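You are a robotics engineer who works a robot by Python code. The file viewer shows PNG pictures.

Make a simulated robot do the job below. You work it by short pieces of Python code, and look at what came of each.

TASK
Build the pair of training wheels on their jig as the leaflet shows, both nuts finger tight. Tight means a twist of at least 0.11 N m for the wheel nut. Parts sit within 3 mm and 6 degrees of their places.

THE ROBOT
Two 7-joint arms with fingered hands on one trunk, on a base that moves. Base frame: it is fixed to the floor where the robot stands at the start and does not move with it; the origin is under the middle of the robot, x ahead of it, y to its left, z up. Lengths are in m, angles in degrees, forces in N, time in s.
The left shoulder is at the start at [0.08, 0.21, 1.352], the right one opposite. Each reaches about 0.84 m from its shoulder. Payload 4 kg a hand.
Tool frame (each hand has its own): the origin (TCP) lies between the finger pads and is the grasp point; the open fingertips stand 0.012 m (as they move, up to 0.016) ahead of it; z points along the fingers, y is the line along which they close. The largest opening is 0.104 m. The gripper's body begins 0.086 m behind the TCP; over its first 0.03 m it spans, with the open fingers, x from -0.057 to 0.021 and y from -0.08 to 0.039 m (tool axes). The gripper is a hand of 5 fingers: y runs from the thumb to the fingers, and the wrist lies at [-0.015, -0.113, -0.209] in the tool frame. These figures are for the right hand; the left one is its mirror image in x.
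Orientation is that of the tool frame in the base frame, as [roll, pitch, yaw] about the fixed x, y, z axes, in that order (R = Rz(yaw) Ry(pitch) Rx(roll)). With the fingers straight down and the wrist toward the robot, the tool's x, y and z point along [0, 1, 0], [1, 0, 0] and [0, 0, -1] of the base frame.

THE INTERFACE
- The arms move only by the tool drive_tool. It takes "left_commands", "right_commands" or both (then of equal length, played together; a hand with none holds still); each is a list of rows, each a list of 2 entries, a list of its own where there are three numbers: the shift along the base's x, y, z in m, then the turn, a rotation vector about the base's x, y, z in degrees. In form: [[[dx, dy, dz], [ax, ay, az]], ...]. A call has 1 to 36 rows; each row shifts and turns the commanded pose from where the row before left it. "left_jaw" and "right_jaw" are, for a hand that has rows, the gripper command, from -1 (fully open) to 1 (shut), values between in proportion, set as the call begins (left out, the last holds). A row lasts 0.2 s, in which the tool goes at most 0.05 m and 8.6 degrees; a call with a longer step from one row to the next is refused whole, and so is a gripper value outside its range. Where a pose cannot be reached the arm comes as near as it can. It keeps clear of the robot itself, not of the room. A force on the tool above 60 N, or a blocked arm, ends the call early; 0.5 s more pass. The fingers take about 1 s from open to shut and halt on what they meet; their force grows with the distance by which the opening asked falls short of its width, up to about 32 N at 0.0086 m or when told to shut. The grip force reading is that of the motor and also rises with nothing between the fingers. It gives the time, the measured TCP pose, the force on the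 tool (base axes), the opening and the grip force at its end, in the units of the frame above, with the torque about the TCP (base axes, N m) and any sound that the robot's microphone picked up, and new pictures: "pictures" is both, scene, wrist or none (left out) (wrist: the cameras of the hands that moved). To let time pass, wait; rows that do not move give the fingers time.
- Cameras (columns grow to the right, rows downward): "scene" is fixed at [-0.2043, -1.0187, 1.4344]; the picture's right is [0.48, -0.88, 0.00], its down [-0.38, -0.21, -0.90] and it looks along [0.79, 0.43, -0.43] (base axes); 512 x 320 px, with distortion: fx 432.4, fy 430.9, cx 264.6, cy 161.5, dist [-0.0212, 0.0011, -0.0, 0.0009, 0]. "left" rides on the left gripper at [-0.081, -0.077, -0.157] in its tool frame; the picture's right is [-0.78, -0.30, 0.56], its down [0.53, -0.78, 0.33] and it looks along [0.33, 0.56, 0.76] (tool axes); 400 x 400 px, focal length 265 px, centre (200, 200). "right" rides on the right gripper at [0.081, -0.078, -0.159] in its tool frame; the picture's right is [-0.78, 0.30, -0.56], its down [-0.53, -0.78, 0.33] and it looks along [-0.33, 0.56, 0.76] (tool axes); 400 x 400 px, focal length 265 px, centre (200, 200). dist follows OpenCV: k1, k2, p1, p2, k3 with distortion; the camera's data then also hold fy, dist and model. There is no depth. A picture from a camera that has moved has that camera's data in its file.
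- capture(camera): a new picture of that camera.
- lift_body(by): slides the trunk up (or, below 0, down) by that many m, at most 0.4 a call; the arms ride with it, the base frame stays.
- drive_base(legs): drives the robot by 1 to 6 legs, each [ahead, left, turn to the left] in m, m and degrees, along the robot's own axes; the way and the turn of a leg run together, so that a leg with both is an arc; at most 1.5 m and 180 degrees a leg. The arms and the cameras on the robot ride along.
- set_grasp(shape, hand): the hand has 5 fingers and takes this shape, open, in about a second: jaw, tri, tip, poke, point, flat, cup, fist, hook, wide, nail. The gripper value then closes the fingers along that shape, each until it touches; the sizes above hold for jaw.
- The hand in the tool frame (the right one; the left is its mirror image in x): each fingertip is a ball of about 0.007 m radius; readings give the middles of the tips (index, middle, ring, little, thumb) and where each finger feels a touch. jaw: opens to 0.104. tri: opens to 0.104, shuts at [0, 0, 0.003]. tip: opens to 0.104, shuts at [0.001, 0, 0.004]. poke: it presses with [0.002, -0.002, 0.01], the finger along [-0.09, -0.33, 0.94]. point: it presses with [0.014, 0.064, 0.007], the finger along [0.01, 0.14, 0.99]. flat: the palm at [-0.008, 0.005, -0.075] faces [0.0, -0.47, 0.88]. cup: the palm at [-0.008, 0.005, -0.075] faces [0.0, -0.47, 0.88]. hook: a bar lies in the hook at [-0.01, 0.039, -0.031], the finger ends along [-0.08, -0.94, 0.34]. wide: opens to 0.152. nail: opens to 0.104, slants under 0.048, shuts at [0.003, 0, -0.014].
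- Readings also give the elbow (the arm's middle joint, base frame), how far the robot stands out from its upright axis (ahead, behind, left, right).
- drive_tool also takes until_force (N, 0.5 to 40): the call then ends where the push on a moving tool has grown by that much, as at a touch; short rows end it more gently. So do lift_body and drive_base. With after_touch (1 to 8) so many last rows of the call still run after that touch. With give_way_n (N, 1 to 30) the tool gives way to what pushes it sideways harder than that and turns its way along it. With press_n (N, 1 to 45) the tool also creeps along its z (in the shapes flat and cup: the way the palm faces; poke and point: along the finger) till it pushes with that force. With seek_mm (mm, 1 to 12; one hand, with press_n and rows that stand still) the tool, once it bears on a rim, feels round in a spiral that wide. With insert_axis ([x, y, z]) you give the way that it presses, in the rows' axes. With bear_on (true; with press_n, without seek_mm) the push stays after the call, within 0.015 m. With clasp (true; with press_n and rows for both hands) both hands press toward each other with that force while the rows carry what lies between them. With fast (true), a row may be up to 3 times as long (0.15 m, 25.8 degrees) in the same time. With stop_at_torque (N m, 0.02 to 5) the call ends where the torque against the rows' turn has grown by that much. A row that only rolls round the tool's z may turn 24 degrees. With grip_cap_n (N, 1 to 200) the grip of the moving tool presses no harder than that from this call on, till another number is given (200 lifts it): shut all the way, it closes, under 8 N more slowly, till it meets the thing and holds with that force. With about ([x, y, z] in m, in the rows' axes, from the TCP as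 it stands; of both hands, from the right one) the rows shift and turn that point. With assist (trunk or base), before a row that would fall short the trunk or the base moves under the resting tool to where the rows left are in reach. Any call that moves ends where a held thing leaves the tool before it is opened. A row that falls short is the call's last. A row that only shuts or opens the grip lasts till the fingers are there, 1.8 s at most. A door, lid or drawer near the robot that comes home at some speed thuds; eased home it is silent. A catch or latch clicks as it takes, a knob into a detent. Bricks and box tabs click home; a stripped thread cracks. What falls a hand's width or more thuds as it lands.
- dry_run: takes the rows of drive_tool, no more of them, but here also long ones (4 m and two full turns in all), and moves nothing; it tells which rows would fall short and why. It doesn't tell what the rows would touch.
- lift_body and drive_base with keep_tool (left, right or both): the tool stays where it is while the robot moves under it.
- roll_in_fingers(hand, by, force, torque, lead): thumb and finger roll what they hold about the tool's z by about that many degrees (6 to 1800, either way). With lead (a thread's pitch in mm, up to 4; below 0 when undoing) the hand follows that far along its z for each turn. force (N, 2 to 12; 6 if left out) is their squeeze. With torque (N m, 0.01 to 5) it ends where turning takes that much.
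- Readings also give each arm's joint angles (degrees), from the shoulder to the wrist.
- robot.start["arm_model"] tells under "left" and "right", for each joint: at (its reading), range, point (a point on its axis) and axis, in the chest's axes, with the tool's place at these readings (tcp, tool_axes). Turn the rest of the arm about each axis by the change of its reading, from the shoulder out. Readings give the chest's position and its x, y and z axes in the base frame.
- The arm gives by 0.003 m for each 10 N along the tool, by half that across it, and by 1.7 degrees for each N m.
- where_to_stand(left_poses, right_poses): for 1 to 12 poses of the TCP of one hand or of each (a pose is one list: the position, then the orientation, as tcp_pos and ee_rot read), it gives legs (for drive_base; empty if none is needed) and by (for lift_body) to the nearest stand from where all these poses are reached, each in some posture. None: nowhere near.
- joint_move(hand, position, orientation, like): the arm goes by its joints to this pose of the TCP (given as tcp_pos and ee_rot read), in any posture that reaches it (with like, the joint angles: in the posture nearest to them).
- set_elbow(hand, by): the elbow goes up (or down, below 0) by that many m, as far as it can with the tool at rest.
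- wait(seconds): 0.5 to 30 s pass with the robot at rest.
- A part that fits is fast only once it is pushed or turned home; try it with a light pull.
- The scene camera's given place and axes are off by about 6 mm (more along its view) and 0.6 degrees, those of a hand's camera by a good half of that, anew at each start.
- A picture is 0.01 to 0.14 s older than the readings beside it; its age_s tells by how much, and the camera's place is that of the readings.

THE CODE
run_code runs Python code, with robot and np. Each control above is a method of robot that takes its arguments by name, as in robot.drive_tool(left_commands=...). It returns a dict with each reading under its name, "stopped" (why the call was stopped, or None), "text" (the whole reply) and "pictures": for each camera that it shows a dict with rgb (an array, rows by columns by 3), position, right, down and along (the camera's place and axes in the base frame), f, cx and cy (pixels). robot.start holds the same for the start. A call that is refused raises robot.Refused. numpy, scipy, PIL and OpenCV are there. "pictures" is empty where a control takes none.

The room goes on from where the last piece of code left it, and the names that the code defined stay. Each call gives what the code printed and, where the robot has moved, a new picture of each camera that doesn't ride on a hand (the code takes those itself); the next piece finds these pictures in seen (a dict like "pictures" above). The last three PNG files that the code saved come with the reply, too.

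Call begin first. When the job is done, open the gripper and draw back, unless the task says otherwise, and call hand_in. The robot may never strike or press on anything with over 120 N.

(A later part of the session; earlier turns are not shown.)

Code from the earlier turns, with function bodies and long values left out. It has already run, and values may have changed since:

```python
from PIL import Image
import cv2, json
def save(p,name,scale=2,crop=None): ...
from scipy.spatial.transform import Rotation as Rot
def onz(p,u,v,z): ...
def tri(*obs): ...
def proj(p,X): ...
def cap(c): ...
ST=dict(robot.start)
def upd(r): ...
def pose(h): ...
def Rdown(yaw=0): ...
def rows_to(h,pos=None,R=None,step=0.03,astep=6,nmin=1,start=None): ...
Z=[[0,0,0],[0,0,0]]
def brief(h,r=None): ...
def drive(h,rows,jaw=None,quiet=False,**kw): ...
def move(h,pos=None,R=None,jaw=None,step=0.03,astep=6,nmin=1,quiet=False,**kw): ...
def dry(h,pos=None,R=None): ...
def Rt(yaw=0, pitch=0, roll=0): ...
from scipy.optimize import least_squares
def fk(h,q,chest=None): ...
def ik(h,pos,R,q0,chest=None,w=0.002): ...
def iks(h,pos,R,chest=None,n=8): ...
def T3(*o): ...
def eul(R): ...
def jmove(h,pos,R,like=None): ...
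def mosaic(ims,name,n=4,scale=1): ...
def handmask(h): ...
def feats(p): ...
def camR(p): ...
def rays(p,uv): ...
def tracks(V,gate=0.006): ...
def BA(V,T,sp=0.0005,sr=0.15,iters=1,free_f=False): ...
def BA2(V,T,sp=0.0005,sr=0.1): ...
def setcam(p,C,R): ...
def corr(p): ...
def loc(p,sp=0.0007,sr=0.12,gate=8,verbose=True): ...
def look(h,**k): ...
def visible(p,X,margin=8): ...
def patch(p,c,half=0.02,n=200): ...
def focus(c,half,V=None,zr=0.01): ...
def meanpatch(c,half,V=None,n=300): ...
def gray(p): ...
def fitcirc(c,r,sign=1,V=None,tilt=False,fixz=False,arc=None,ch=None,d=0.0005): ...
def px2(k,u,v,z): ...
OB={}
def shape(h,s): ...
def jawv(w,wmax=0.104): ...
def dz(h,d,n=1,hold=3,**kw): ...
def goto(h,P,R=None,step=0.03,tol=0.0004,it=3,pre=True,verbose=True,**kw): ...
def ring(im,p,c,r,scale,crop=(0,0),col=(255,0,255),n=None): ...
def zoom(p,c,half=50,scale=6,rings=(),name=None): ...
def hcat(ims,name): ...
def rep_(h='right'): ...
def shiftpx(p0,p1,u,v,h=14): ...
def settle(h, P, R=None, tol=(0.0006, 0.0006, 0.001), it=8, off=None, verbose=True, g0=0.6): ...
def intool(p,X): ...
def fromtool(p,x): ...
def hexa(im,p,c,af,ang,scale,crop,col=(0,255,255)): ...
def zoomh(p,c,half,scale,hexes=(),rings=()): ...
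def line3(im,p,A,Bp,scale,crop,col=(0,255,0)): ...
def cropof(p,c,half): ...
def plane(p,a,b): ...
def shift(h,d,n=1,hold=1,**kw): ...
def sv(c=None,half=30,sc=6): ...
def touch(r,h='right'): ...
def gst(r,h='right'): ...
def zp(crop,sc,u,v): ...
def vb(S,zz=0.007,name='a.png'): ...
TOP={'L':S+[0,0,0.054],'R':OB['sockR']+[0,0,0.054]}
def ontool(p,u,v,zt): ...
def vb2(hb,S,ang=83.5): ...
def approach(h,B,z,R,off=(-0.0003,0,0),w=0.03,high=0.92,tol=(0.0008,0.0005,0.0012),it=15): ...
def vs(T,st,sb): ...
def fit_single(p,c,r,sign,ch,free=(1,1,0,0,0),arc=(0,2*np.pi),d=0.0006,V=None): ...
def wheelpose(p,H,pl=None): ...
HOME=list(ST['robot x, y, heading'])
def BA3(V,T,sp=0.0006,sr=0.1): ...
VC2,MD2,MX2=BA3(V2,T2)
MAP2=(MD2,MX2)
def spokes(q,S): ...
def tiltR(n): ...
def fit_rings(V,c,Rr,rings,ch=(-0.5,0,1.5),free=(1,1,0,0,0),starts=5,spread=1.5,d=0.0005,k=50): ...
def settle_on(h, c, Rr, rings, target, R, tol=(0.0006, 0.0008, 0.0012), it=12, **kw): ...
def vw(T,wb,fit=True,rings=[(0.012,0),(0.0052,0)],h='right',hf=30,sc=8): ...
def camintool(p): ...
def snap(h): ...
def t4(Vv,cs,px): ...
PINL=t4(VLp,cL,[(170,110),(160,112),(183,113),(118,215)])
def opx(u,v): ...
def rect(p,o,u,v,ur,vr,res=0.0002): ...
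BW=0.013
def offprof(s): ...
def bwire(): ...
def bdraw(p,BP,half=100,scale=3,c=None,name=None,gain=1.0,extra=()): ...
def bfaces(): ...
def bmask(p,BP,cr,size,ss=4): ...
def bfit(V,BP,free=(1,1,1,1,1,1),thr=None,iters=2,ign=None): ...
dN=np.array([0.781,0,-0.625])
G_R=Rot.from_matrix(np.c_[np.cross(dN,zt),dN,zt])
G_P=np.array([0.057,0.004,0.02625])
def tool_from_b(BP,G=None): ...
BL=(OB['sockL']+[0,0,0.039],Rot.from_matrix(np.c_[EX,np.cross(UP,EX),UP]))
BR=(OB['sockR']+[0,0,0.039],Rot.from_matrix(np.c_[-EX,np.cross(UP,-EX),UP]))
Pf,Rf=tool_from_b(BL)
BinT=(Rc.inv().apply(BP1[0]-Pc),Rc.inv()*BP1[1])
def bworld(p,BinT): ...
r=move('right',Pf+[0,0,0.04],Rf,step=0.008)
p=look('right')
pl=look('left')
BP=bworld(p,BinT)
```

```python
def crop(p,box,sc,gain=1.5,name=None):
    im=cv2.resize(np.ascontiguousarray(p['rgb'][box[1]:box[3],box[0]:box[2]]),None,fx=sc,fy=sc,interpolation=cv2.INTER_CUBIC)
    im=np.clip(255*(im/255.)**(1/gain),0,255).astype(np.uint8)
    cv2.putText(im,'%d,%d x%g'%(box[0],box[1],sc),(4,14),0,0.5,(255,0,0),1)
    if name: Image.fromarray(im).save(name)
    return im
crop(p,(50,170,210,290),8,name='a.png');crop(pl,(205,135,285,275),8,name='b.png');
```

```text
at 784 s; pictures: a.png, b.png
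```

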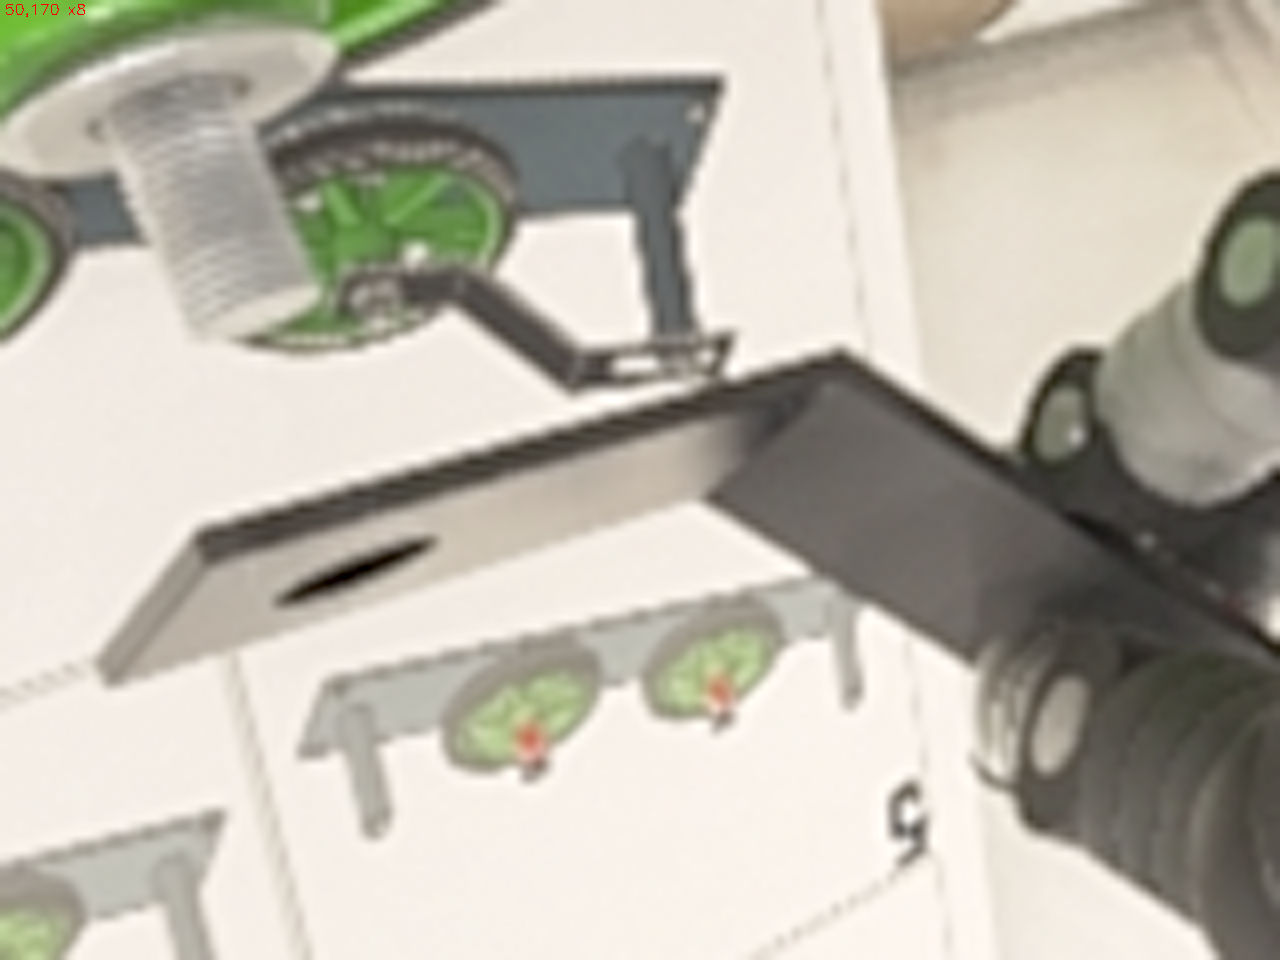

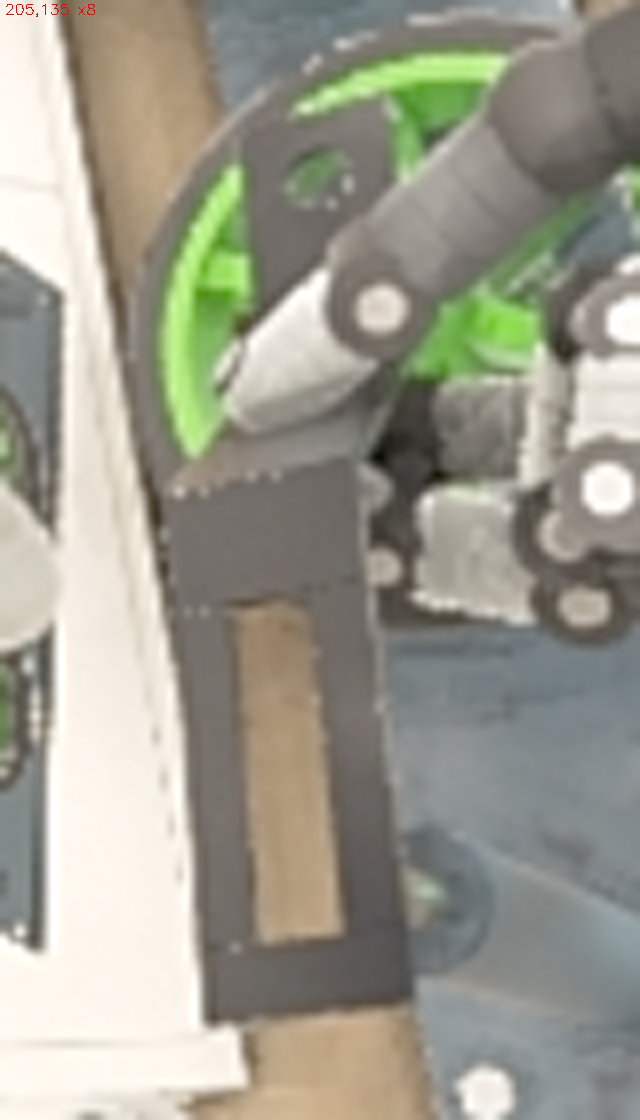

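```python
BT_=0.0015;BF=bfaces();lo_,hi_=offprof(-BT_),offprof(BT_)
def Kp(i,side,face): pr=hi_ if face>0 else lo_;return np.array([pr[i][0],side*BW,pr[i][1]])
HT=np.array([0,0,BT_])
def bpnp(obs,BP):
    o,R=BP
    def un(x): return o+x[:3]/1000,Rot.from_rotvec(x[3:],degrees=True)*R
    def res(x):
        o2,R2=un(x);return np.concatenate([proj(q,o2+R2.apply(K))-np.array(uv) for q,K,uv in obs]+[x*0.01])
    s=least_squares(res,np.zeros(6),loss='soft_l1',f_scale=0.7);print('pnp',np.round(s.x,2),'res',np.round(s.fun[:-6].reshape(-1,2),1).tolist());return un(s.x)
A=lambda u,v:zp((50,170),8,u,v);Bq=lambda u,v:zp((205,135),8,u,v)
obs=[(p,Kp(0,1,-1),A(200,532)),(p,Kp(0,1,1),A(208,563)),(p,Kp(0,-1,-1),A(97,663)),(p,Kp(0,-1,1),A(108,688)),(p,Kp(1,1,-1),A(842,348)),(p,Kp(1,1,1),A(830,383)),(p,Kp(1,-1,1),A(705,497)),(p,HT,A(358,571)),
(pl,HT,Bq(318,178)),(pl,Kp(3,-1,1),Bq(207,1025)),(pl,Kp(3,1,1),Bq(405,1003)),(pl,Kp(2,-1,1),Bq(168,497)),(pl,Kp(2,1,1),Bq(355,457)),(pl,Kp(0,1,1),Bq(387,97)),(pl,Kp(0,-1,1),Bq(238,130))]
BP=bpnp(obs,BP)
def berr(BP,BG): print('hole - place mm',np.round((BP[0]-BG[0])*1000,1),'rot(bracket axes a,w,n)',np.round((BG[1].inv()*BP[1]).as_rotvec(degrees=True),1),'slot pt - place',np.round((BP[0]+BP[1].apply([0.125,0,0.05])-BG[0]-BG[1].apply([0.125,0,0.05]))*1000,1))
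berr(BP,BL)
def btool(p,BP):
    Pc,Rc=p.get('tcpc',p['tcp']);return Rc.inv().apply(BP[0]-Pc),Rc.inv()*BP[1]
BinT=btool(p,BP)
T=TOP['L'];ex=[(T,0.005,(255,0,255)),(OB['sockL']+[0,0,0.037],0.012,(255,0,255)),(PINL,0.003,(255,0,255))]
hcat([bdraw(p,BP,90,4,c=BP[0]+[0,0.02,0],extra=ex),bdraw(pl,BP,90,4,extra=ex,gain=1.4)],'a.png')
```

```text
pnp [-3.14  0.22 -3.92  2.12 -6.23 -5.6 ] res [[-1.5, -1.2], [-0.3, 0.5], [-0.4, -0.7], [0.0, 1.1], [0.8, -1.1], [2.5, -0.7], [0.5, 0.5], [0.3, 0.1], [-0.5, 0.0], [-0.4, 0.7], [0.1, 1.0], [0.1, -0.7], [-0.8, -0.3], [-0.8, -0.9], [-0.2, -0.2]]
hole - place mm [-5.6 -1.  35.2] rot(bracket axes a,w,n) [-6.6 -2.9 -5.5] slot pt - place [-0.2 -4.6 41.7]
at 784 s; pictures: a.png
```

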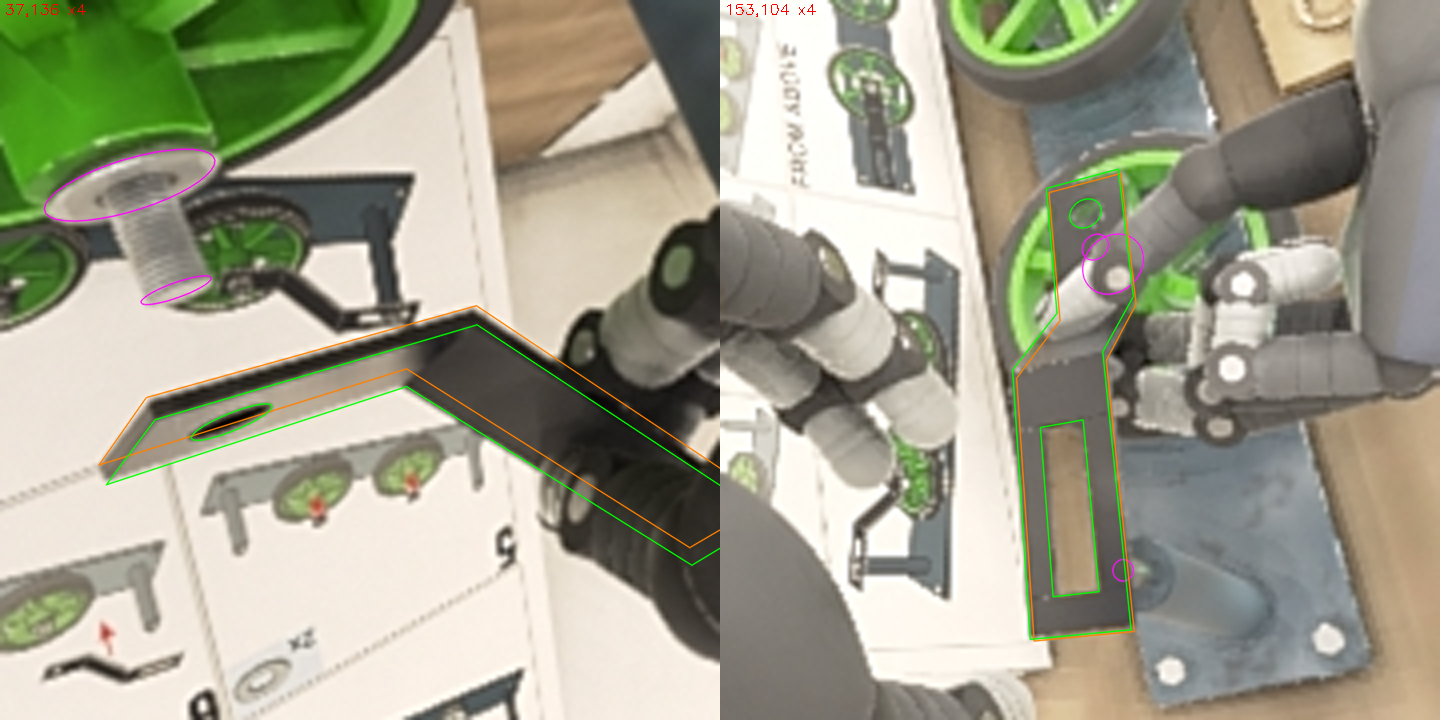

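```python
BL=(OB['sockL']+[0,0,0.0385],BL[1]);BR=(OB['sockR']+[0,0,0.0385],BR[1])
def bsettle(h,BG,dzz,BinT,**kw):
    Rh=BG[1]*BinT[1].inv();return settle(h,BG[0]+[0,0,dzz],Rh,off=BinT[0],**kw)
p=bsettle('right',BL,0.030,BinT,it=1,tol=(0.001,0.001,0.001))
p=bsettle('right',BL,0.022,BinT,it=4,tol=(0.0005,0.0005,0.001));print(ST['right_joint angles'],ST['right_fingertips'])
pl=look('left');BP=bworld(p,BinT);berr(BP,BL)
hcat([bdraw(p,BP,90,4,c=BP[0]+[0,0.02,0],extra=ex),bdraw(pl,BP,90,4,extra=ex,gain=1.4)],'a.png')
hcat([zoom(p,BP[0],35,8,ex),bdraw(pl,BP,20,14,c=BP[0],extra=ex,gain=1.4)],'b.png')
```

```text
settle right [ 0.8508 -0.6065  0.9215] [ 0.2 -0.   0.1] loc [[5.8, 1.0, -5.6], [-0.2, -0.6, 0.4]]
settle right [ 0.8511 -0.607   0.9147] [ 0.3 -0.   0.1] loc [[-0.2, -0.5, -7.5], [0.0, 0.6, -0.0], [-0.5, -0.1, -0.8]]
[-13.8, 33.0, -44.8, 59.4, -8.1, -28.0, -85.8] [[0.0087, 0.0056, 0.0046], [-0.0083, 0.0052, 0.0037], [-0.0265, -0.004, -0.0658], [-0.0373, -0.0059, -0.0695], [0.001, -0.0073, 0.0034]]
loc left: 84/104 inl, shift mm [ 0.64 -0.14 -0.84] rot [-0.03  0.06 -0.01]
hole - place mm [ 0.5  0.1 22.8] rot(bracket axes a,w,n) [-0.   0.3 -0.1] slot pt - place [ 0.8  0.3 22.2]
at 787 s; pictures: scene, a.png, b.png
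```

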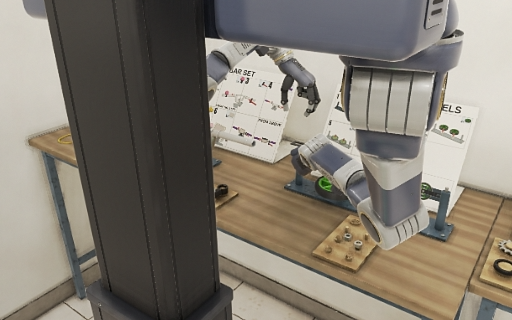

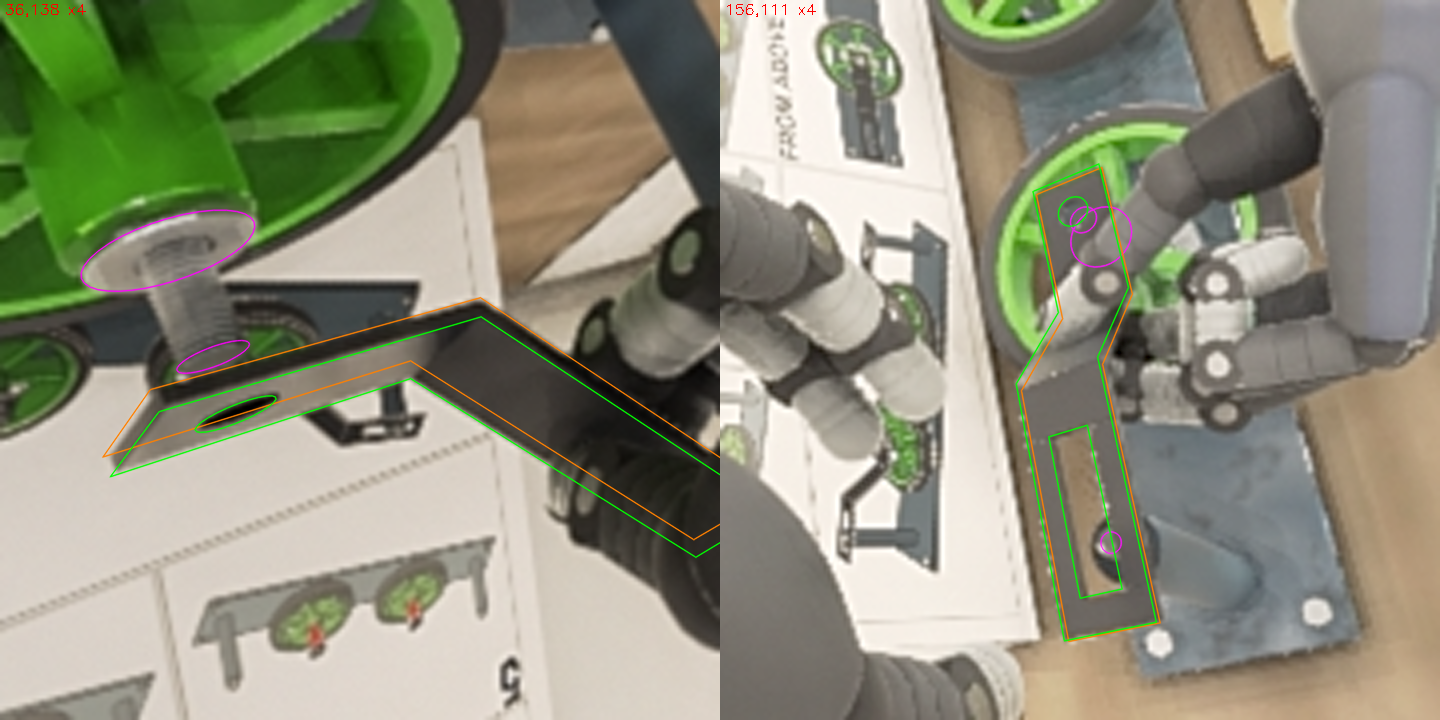

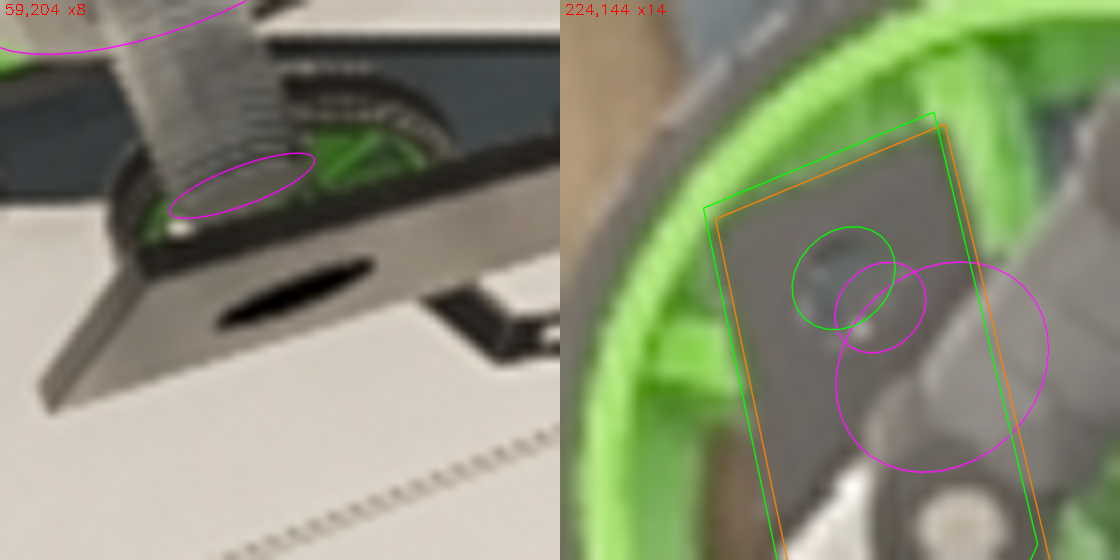

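```python
r=drive('right',[[[-0.0002,-0.0005,-0.001],[0,0,0]]]*2+[[[0,0,-0.001],[0,0,0]]]*7+[Z],until_force=2.5);gst(r)
def vbr(h,BinT,BG,ex):
    p=look(h,verbose=False);pl=look('left' if h=='right' else 'right',verbose=False);BP=bworld(p,BinT);berr(BP,BG)
    hcat([zoom(p,BG[0]+[0,0,0.012],40,6),zoom(pl,BG[0]+[0,0,0.012],20,12,ex),bdraw(pl,BP,80,3,extra=ex,gain=1.4)],'a.png');return p,pl
p,pl=vbr('right',BinT,BL,ex)
```

```text
right t=789.7 pos [ 0.8489 -0.6081  0.9052] rot [-100.1, 48.2, -98.6] F [0.8, 0.1, -0.9] M [-0.02, -0.02, 0.03] open 0.0002 grip 14.0
   > right_touch: [[0.0089, 0.0006, 0.004], [-0.0075, 0.0009, 0.0039], -, -, [0.0009, -0.0023, 0.0036]]
   > right joints allow a turn about the tool's z of: [90.0, -80.0]
  t 789.7 open 0.0002 grip 14.0 tips [0.0089, 0.0051, 0.0057] [0.001, -0.0073, 0.0034] ['right_touch: [[0.0089, 0.0006, 0.004], [-0.0075, 0.0009, 0.0039], -, -, [0.0009, -0.0023, 0.0036]]'] []
hole - place mm [ 0.1 -1.  12.9] rot(bracket axes a,w,n) [ 0.   0.2 -0.1] slot pt - place [ 0.2 -0.8 12.4]
at 790 s; pictures: scene, a.png
```

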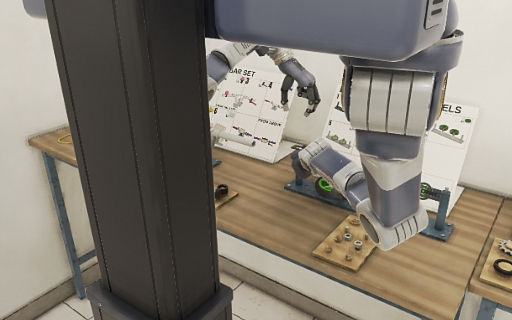

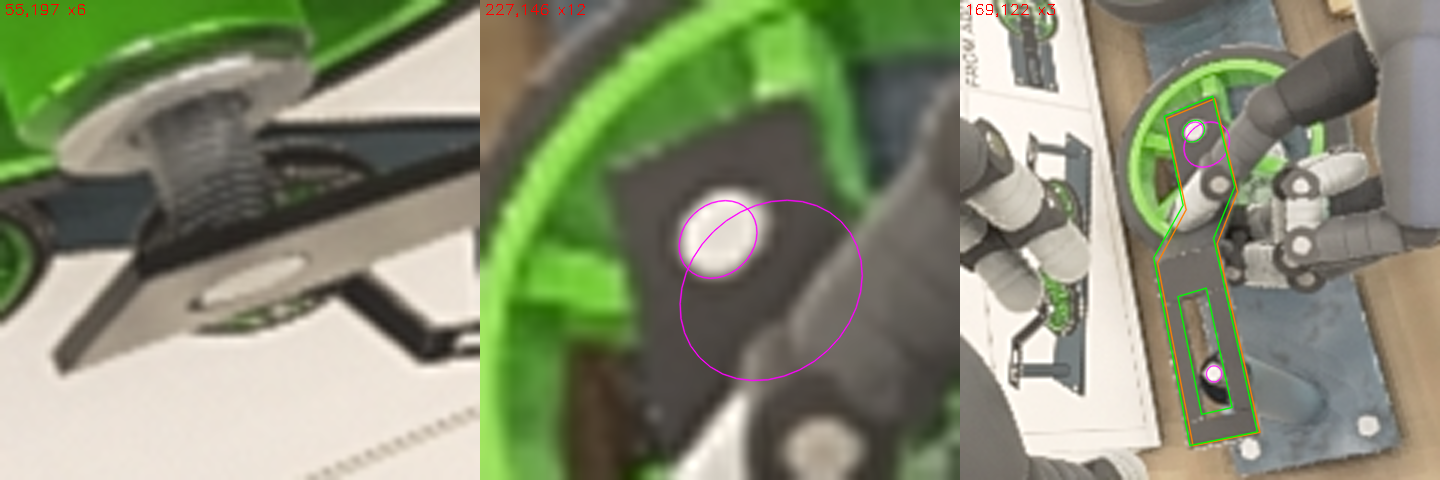

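```python
r=drive('right',[[[0,0,-0.001],[0,0,0]]]*15+[Z],until_force=3);gst(r)
p,pl=vbr('right',BinT,BL,ex)
```

```text
right t=793.5 pos [ 0.8503 -0.6066  0.8931] rot [-100.0, 48.2, -98.6] F [-0.5, 0.8, 1.1] M [0.04, 0.0, 0.0] open 0.0002 grip 14.3 STOP: stopped in row 16 (right hand): the force on the tool changed by as much as was asked; the commanded pose now lies on the row's line, as far along as the tool got
   > right_touch: [[0.0089, 0.0009, 0.0039], [-0.009, 0.0, 0.0037], -, -, [-0.0003, -0.003, 0.0034]]
   > right joints allow a turn about the tool's z of: [80.0, -80.0]
   > stopped in row 16 (right hand): the force on the tool changed by as much as was asked; the commanded pose now lies on the row's line, as far along as the tool got
  t 793.5 open 0.0002 grip 14.3 tips [0.0089, 0.0051, 0.0057] [0.0003, -0.0078, 0.0031] ['right_touch: [[0.0089, 0.0009, 0.0039], [-0.009, 0.0, 0.0037], -, -, [-0.0003, -0.003, 0.0034]]'] []
hole - place mm [-0.5 -1.7  0.2] rot(bracket axes a,w,n) [-0.   0.2 -0.1] slot pt - place [-0.3 -1.6 -0.2]
at 794 s; pictures: scene, a.png
```

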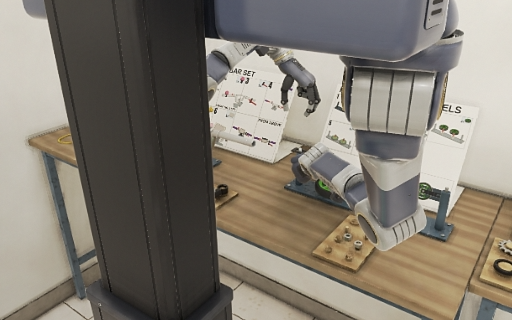

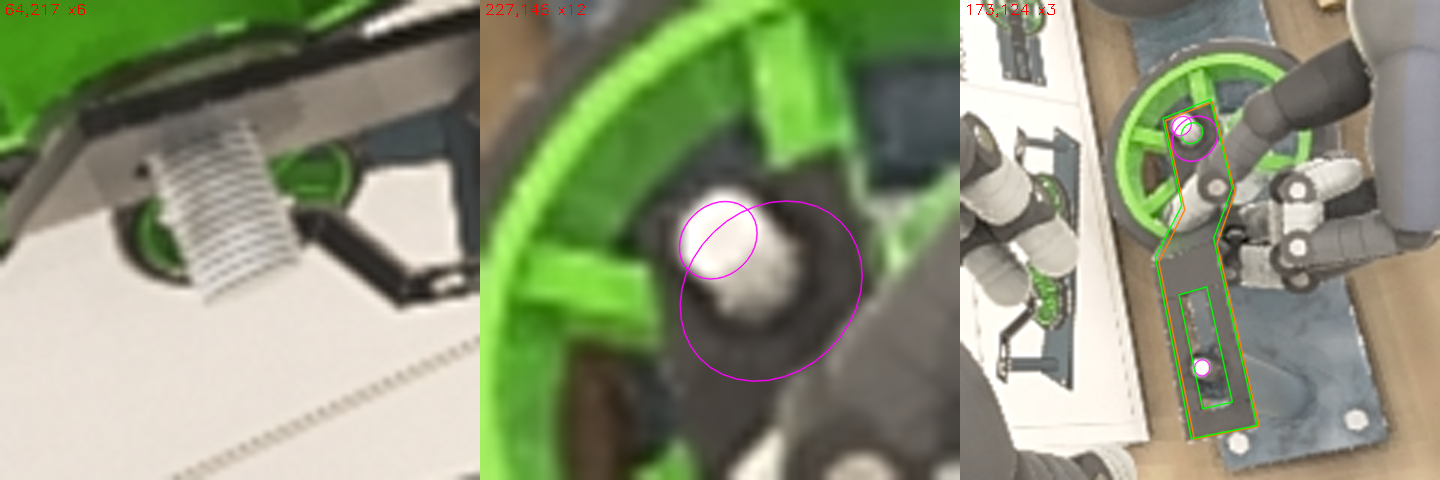

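```python
r=drive('right',[Z]*2,jaw=jawv(0.018),quiet=True);gst(r)
zt_=pose('right')[1].apply([0,0,1]);zt_[2]=0
r=drive('right',[[list(-0.004*zt_),[0,0,0]]]*5+[[list(-0.01*zt_+[0,0,0.003]),[0,0,0]]]*4,until_force=4);gst(r)
p=look('right');pl=look('left')
hcat([bdraw(p,BL,90,4,extra=ex),bdraw(pl,BL,90,4,extra=ex,gain=1.4)],'a.png')
```

```text
t 795.3 open 0.0177 grip 0.0 tips [0.0092, 0.0154, 0.0038] [-0.0004, -0.0167, 0.0022] [] ['right_mean force: [-0.14, 0.07, 0.08]']
right t=798.2 pos [ 0.7911 -0.6068  0.9038] rot [-100.0, 48.2, -98.5] F [-0.2, 1.2, 0.3] M [-0.03, -0.01, 0.02] open 0.0177 grip 0.0
   > right joints allow a turn about the tool's z of: [30.0, -100.0]
  t 798.2 open 0.0177 grip 0.0 tips [0.0092, 0.0154, 0.0038] [-0.0004, -0.0167, 0.0022] [] []
loc right: 15/36 inl, shift mm [ 0.13 -0.47 -0.79] rot [-0.05  0.16 -0.1 ]
loc left: 96/117 inl, shift mm [ 0.72 -0.12 -0.62] rot [-0.    0.07 -0.01]
at 798 s; pictures: scene, a.png
```

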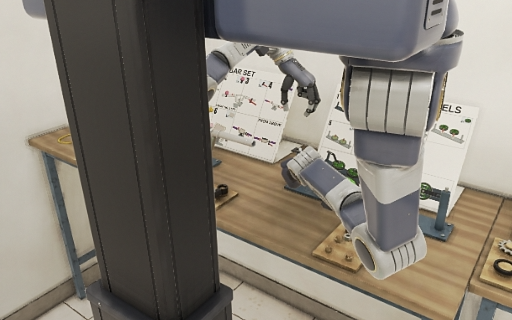

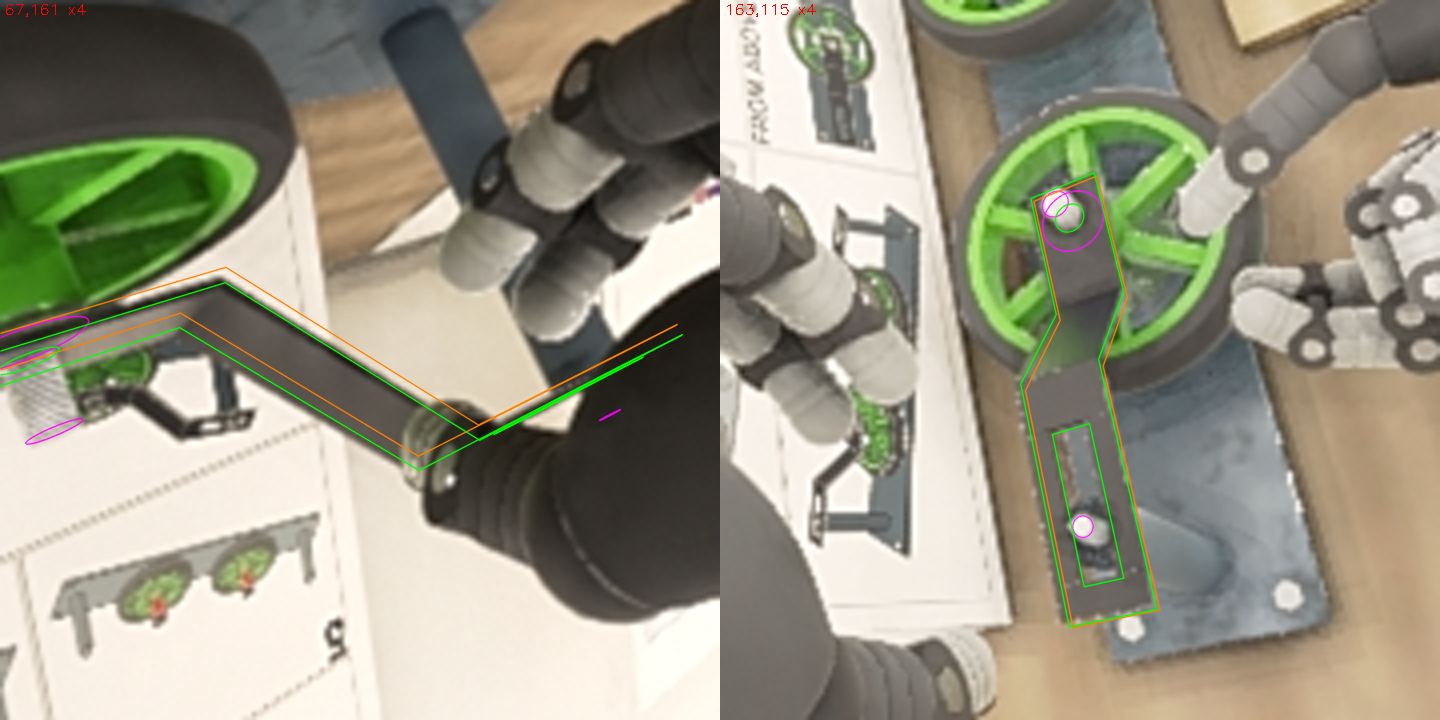

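```python
move('left',[0.78,-0.47,1.08],Rt(-60,0),quiet=True);move('left',[0.66,-0.42,1.08],Rt(-20,0),quiet=True)
r=move('right',[0.76,-0.63,0.99],None,step=0.015,quiet=True)
r=move('right',[0.70,-0.82,1.02],Rt(86),step=0.02,astep=6,quiet=True)
r=move('right',[0.66,-0.86,1.06],Rt(10),quiet=True);brief('right');print(ST['right_joint angles'],ST['left_joint angles'])
ch=(np.array([0.25,-0.63,1.296]),Rot.from_euler('z',-5.7,degrees=True).as_matrix())
def mk(y,z): y=np.array(y,float);z=np.array(z,float);z/=np.linalg.norm(z);y=y-z*(y@z);y/=np.linalg.norm(y);return Rot.from_matrix(np.c_[np.cross(y,z),y,z])
for th in (20,0,-20,40):
    a_=np.array([np.cos(np.radians(th)),0,np.sin(np.radians(th))]);n_=np.array([a_[2],0,-a_[0]]);print('th',th)
    RA=mk(n_,[0,1,0]);RB_=mk(0.781*a_-0.625*n_,[0,-1,0])
    print(' A');iks('right',[0.70,-0.67,1.04],RA,chest=ch,n=4);print(' B');iks('left',[0.66,-0.67,1.04],RB_,chest=ch,n=4)
```

```text
right t=810.0 pos [ 0.6587 -0.8577  1.0586] rot [-179.8, -0.1, 93.2] F [0.0, -0.5, 0.3] M [-0.03, 0.0, -0.03] open 0.0177 grip 0.0
[-0.9, 23.4, -12.4, 122.3, 1.7, -108.4, 6.6] [71.9, 38.0, -43.4, 119.7, 55.3, -105.4, -13.6]
th 20
 A
[ 40.  26. -52.  95.  70. -82.  97.] elbow [ 0.3787 -0.9416  1.0211]
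[ 54.  49. -87.  95. -88.  57. -79.] elbow [ 0.4042 -1.0516  1.101 ]
[ 52.  38. -75.  95.  82. -68. 100.] elbow [ 0.389  -1.0092  1.0585]
[ 33.  23. -43.  95.  67. -85.  95.] elbow [ 0.3778 -0.9209  1.0145]
 B
[ 38.  -2. -38.  76. 127. -76. -81.] elbow [ 0.321  -0.4304  0.9965]
[-34.  -2.  31.  76. -50.  74.  98.] elbow [ 0.3222 -0.4195  0.9965]
th 0
 A
[ 37.  36. -56.  87.  81. -87. 114.] elbow [ 0.4192 -0.973   1.0489]
[ 47.  58. -87.  87. -74.  64. -67.] elbow [ 0.4451 -1.0597  1.1382]
 B
[ 45. -11. -38.  86. 113. -68. -57.] elbow [ 0.2839 -0.4645  1.0046]
[-47. -11.  36.  86. -45.  55. 113.] elbow [ 0.2956 -0.3773  1.0042]
th -20
 A
[ 37.  51. -70.  77. 102. -86. 126.] elbow [ 0.4611 -1.0152  1.1028]
[ 40.  63. -87.  77. -62.  74. -59.] elbow [ 0.4782 -1.051   1.1606]
 B
[ 36. -16. -29.  96. 101. -59. -32.] elbow [ 0.2576 -0.469   1.0123]
[-65. -21.  42.  96. -38.  34. 128.] elbow [ 0.2951 -0.3169  1.0213]
th 40
 A
[ 47.  16. -55.  99.  66. -72.  76.] elbow [ 0.3386 -0.9138  1.0056]
[ 41.  14. -47.  99.  64. -75.  75.] elbow [ 0.3384 -0.8998  1.0026]
 B
[-28.   7.  32.  66. 123. -92. -96.] elbow [ 0.3604 -0.4482  0.9963]
[ 54.  14. -71.  66. -34.  81.  73.] elbow [ 0.377  -0.3677  1.0027]
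at 810 s; pictures: scene
```

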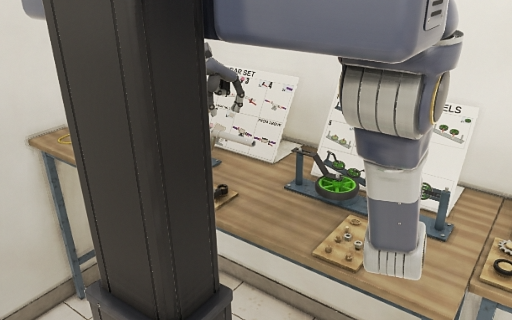

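```python
import inspect
names=['upd','pose','Rt','Rdown','mk','move','drive','rows_to','shift','dz','Z','dry','jmove','shape','jawv','brief','gst','fk','ik','iks','cap','snap','corr','look','intool','fromtool','ontool','tri','onz','proj','zp','zoom','zoomh','crop','hcat','mosaic','save','ortho','settle','settle_on','approach','vw','bdraw','bfit','Kp','HT','bpnp','berr','btool','bworld','bsettle','vbr','tool_from_b','fit_rings','spokes','fitcirc']
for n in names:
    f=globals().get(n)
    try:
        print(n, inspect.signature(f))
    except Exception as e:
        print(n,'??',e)
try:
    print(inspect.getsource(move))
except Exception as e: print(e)
p=robot.capture(camera='scene')
print(p.keys() if hasattr(p,'keys') else type(p))
```

```text
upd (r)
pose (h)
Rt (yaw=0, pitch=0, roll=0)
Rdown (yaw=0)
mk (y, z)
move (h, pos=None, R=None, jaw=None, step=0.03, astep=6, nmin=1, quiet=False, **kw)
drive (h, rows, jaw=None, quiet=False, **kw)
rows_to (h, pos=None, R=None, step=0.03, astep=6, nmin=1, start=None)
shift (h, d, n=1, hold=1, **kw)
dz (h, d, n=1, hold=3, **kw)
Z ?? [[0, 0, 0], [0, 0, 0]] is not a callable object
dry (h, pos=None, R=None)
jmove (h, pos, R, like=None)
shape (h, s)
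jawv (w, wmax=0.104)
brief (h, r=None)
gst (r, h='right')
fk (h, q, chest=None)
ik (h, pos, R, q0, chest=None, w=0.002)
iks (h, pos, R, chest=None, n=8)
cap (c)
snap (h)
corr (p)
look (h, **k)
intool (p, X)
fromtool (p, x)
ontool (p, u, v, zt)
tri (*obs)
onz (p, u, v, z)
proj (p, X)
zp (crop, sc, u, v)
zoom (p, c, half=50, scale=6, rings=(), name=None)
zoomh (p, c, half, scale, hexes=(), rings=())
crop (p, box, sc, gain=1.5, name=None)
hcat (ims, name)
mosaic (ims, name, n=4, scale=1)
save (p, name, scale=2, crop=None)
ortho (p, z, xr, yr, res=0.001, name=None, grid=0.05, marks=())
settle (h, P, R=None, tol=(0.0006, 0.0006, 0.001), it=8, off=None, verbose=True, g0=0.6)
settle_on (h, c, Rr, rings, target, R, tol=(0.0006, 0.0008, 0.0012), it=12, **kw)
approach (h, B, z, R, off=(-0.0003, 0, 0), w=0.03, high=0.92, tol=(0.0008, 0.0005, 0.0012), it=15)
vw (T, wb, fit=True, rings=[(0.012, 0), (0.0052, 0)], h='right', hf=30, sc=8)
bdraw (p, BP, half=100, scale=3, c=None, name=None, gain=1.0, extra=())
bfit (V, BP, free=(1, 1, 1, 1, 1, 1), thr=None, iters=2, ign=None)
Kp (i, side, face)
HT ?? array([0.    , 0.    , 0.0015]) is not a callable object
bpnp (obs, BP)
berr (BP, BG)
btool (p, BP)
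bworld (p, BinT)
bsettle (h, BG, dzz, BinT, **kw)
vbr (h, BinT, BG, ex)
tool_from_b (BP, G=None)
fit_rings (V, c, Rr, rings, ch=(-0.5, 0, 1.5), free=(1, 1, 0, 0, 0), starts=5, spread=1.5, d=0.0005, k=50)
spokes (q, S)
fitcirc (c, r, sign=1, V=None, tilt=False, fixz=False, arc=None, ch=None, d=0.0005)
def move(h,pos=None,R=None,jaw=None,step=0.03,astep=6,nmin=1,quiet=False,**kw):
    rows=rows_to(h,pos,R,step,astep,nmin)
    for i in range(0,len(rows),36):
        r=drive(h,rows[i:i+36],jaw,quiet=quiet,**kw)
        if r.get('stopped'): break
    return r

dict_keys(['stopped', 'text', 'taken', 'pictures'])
at 810 s; pictures: none, as the robot has not moved
```

```python
r=upd(robot.wait(seconds=0.5));print(r['text']);print(HOME);print(G_P,G_R.as_matrix(),dN)
mosaic([VC2[i] for i in [4,5,8,9,10,11]],'a.png',n=3)
save(cap('scene'),'b.png')
```

```text
t: 810.5
left_tcp_pos: [0.6609, -0.4187, 1.0832]
left_ee_rot: [179.8, -0.1, 63.2]
left_ft_force: [-0.3, -0.1, -1.0]
left_mean force: [0.07, 0.51, 0.07]
left_moment: [-0.04, -0.01, -0.02]
left_opening: 0.0455
left_finger_force: 0.1
left_shape: tri
left_fingertips: [[-0.008, 0.0305, 0.0044], [0.0084, 0.0304, 0.004], [0.0249, -0.0069, -0.056], [0.038, -0.0088, -0.0618], [0.0005, -0.0299, 0.003]]
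left_joint angles: [71.9, 38.0, -43.4, 119.8, 55.3, -105.4, -13.6]
left_elbow: [0.3885, -0.3246, 1.05]
right_tcp_pos: [0.6589, -0.8576, 1.0585]
right_ee_rot: [-179.8, 0.0, 93.3]
right_ft_force: [0.0, 0.4, 0.4]
right_mean force: [-0.12, 0.49, -0.31]
right_moment: [-0.01, -0.01, -0.02]
right_opening: 0.0177
right_finger_force: 0.0
right_shape: tri
right_fingertips: [[0.0092, 0.0154, 0.0038], [-0.0097, 0.0167, 0.0037], [-0.0247, -0.0074, -0.0549], [-0.0358, -0.0085, -0.062], [-0.0004, -0.0167, 0.0022]]
right_joint angles: [-0.9, 23.5, -12.5, 122.2, 1.8, -108.4, 6.5]
right_elbow: [0.393, -0.9225, 1.0123]
trunk travel left (down, up): [-0.671, 0.169]
robot x, y, heading: [0.2346, -0.6893, -5.6]
stands out: [0.497, 0.27, 0.451, 0.275]
chest position: [0.2364, -0.6909, 1.2939]
chest axes: [[0.9955, -0.0943, -0.0019], [0.0943, 0.9955, -0.0007], [0.002, 0.0005, 1.0]]
[0.2382, -0.6297, -5.7]
[0.057  0.004  0.0262] [[-0.6248  0.7808  0.    ]
 [ 0.      0.     -1.    ]
 [-0.7808 -0.6248  0.    ]] [ 0.781  0.    -0.625]
at 810 s; pictures: scene, a.png, b.png
```

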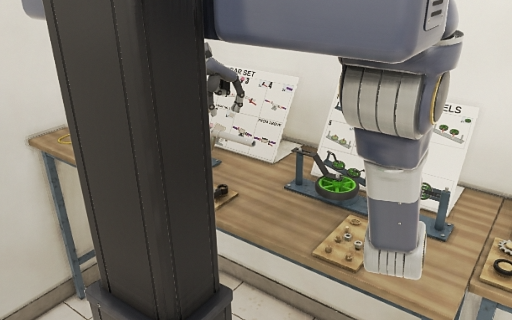

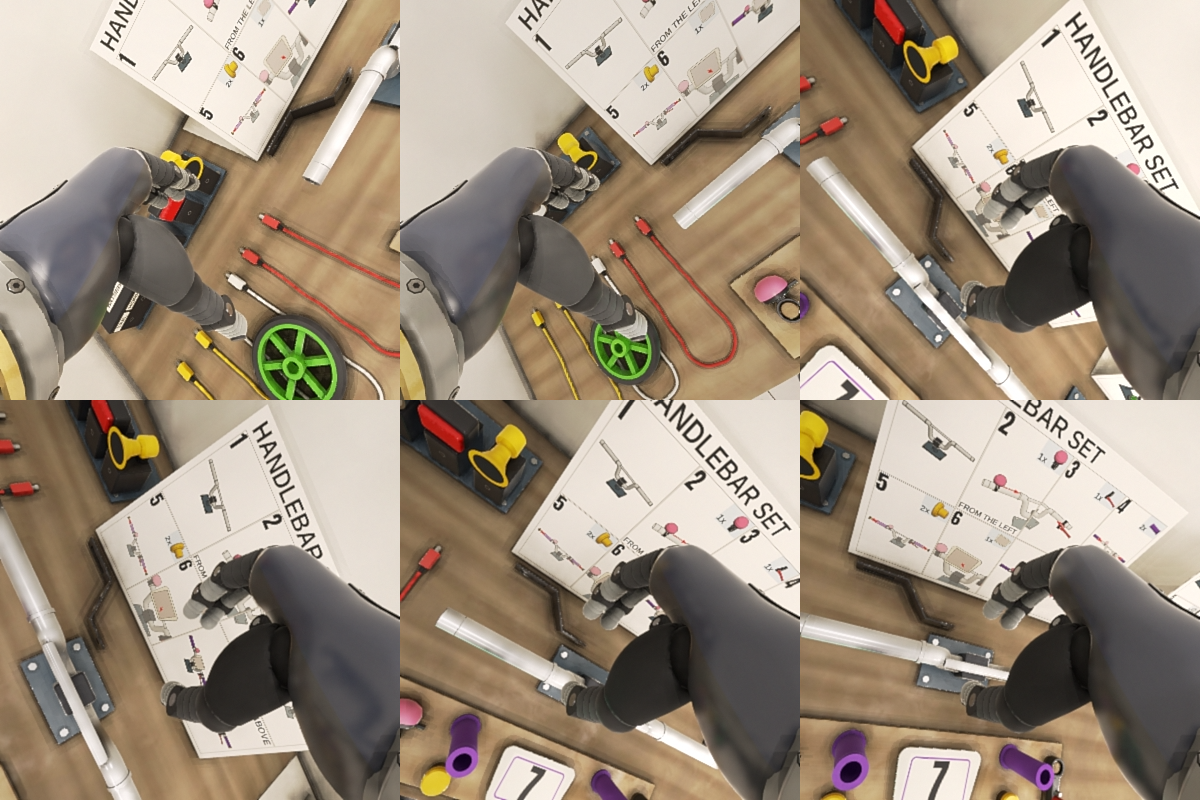

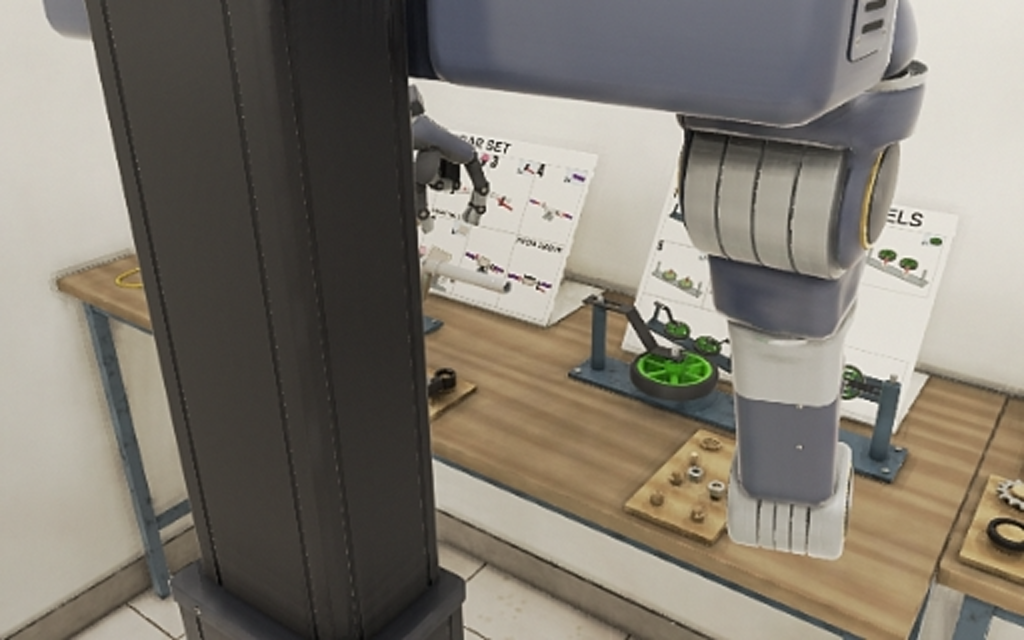

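```python
move('right',[0.66,-0.87,1.11],Rt(10));move('left',[0.68,-0.46,1.12],Rt(-20))
r=upd(robot.drive_base(legs=[[0.02,0.545,0]]));print(r['text'])
MAPD,MAPX=MAP2
```

```text
right t=811.7 pos [ 0.66   -0.8709  1.1084] rot [-180.0, 0.1, 93.6] F [0.3, 0.2, 1.1] M [-0.06, 0.01, 0.0] open 0.0177 grip 0.0
   > right joints allow a turn about the tool's z of: [120.0, -220.0]
left t=812.6 pos [ 0.679  -0.4631  1.1191] rot [-179.9, 0.2, 63.6] F [-0.9, 0.8, -0.5] M [-0.01, -0.01, 0.0] open 0.0455 grip 0.0
   > left joints allow a turn about the tool's z of: [150.0, -100.0]
t: 816.0
left_tcp_pos: [0.7442, 0.0765, 1.119]
left_ee_rot: [-179.9, 0.2, 64.3]
left_ft_force: [-0.5, -0.2, 0.8]
left_moment: [0.02, -0.02, 0.01]
left_opening: 0.0455
left_finger_force: 0.0
left_shape: tri
left_fingertips: [[-0.008, 0.0305, 0.0044], [0.0084, 0.0304, 0.004], [0.0249, -0.0069, -0.056], [0.038, -0.0088, -0.0618], [0.0005, -0.0299, 0.003]]
left_joint angles: [66.2, 51.0, -48.9, 119.4, 60.3, -102.0, 3.2]
left_elbow: [0.4952, 0.2531, 1.0967]
right_tcp_pos: [0.7287, -0.3313, 1.1088]
right_ee_rot: [180.0, 0.0, 94.1]
right_ft_force: [-0.2, 0.4, 0.8]
right_moment: [0.0, -0.01, 0.02]
right_opening: 0.0177
right_finger_force: 0.1
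right_shape: tri
right_fingertips: [[0.0092, 0.0154, 0.0038], [-0.0086, 0.016, 0.0036], [-0.0247, -0.0074, -0.0549], [-0.0358, -0.0085, -0.062], [-0.0004, -0.0167, 0.0022]]
right_joint angles: [24.0, 41.0, -38.0, 122.6, 22.4, -115.2, 22.9]
right_elbow: [0.5189, -0.4707, 1.0564]
trunk travel left (down, up): [-0.671, 0.169]
robot x, y, heading: [0.3011, -0.1586, -4.9]
stands out: [0.499, 0.27, 0.494, 0.361]
chest position: [0.3037, -0.1571, 1.2957]
chest axes: [[0.9964, -0.0844, -0.0017], [0.0844, 0.9964, 0.0008], [0.0017, -0.0009, 1.0]]
at 816 s; pictures: scene
```

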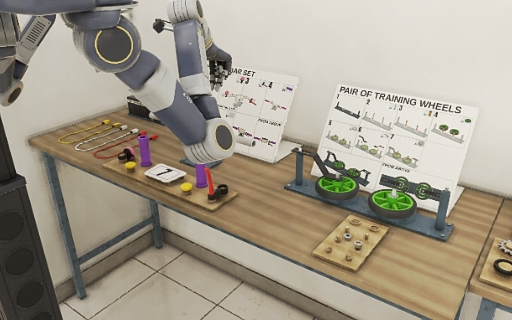

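```python
a2=np.array([0.11,0.994,0]);a2/=np.linalg.norm(a2);R2_=Rot.from_matrix(np.c_[a2,[0,0,1],np.cross(a2,[0,0,1])])
BP2=(np.array([0.9145,-0.144,0.814]),R2_)
V2b=[VC2[i] for i in [4,5,8,9,10,11]]
BP2=bfit(V2b,BP2,free=(1,1,0,0,0,1));print(BP2[0],BP2[1].as_matrix()[:,0])
mosaic([bdraw(q,BP2,70,3,gain=1.5) for q in V2b],'a.png',n=3)
Pg,Rg=tool_from_b(BP2);print(Pg,Rg.as_matrix())
print(eul(Rg))
```

```text
bfit [ 0.8   2.72 -4.23] -4453
[ 0.9112 -0.1388  0.814 ] [0.183  0.9831 0.    ]
[ 0.9474 -0.0876  0.818 ] [[-0.8819 -0.4714  0.    ]
 [-0.4714  0.8819  0.    ]
 [-0.      0.     -1.    ]]
[-180.0, 0.0, -151.87311262671773]
at 816 s; pictures: a.png
```

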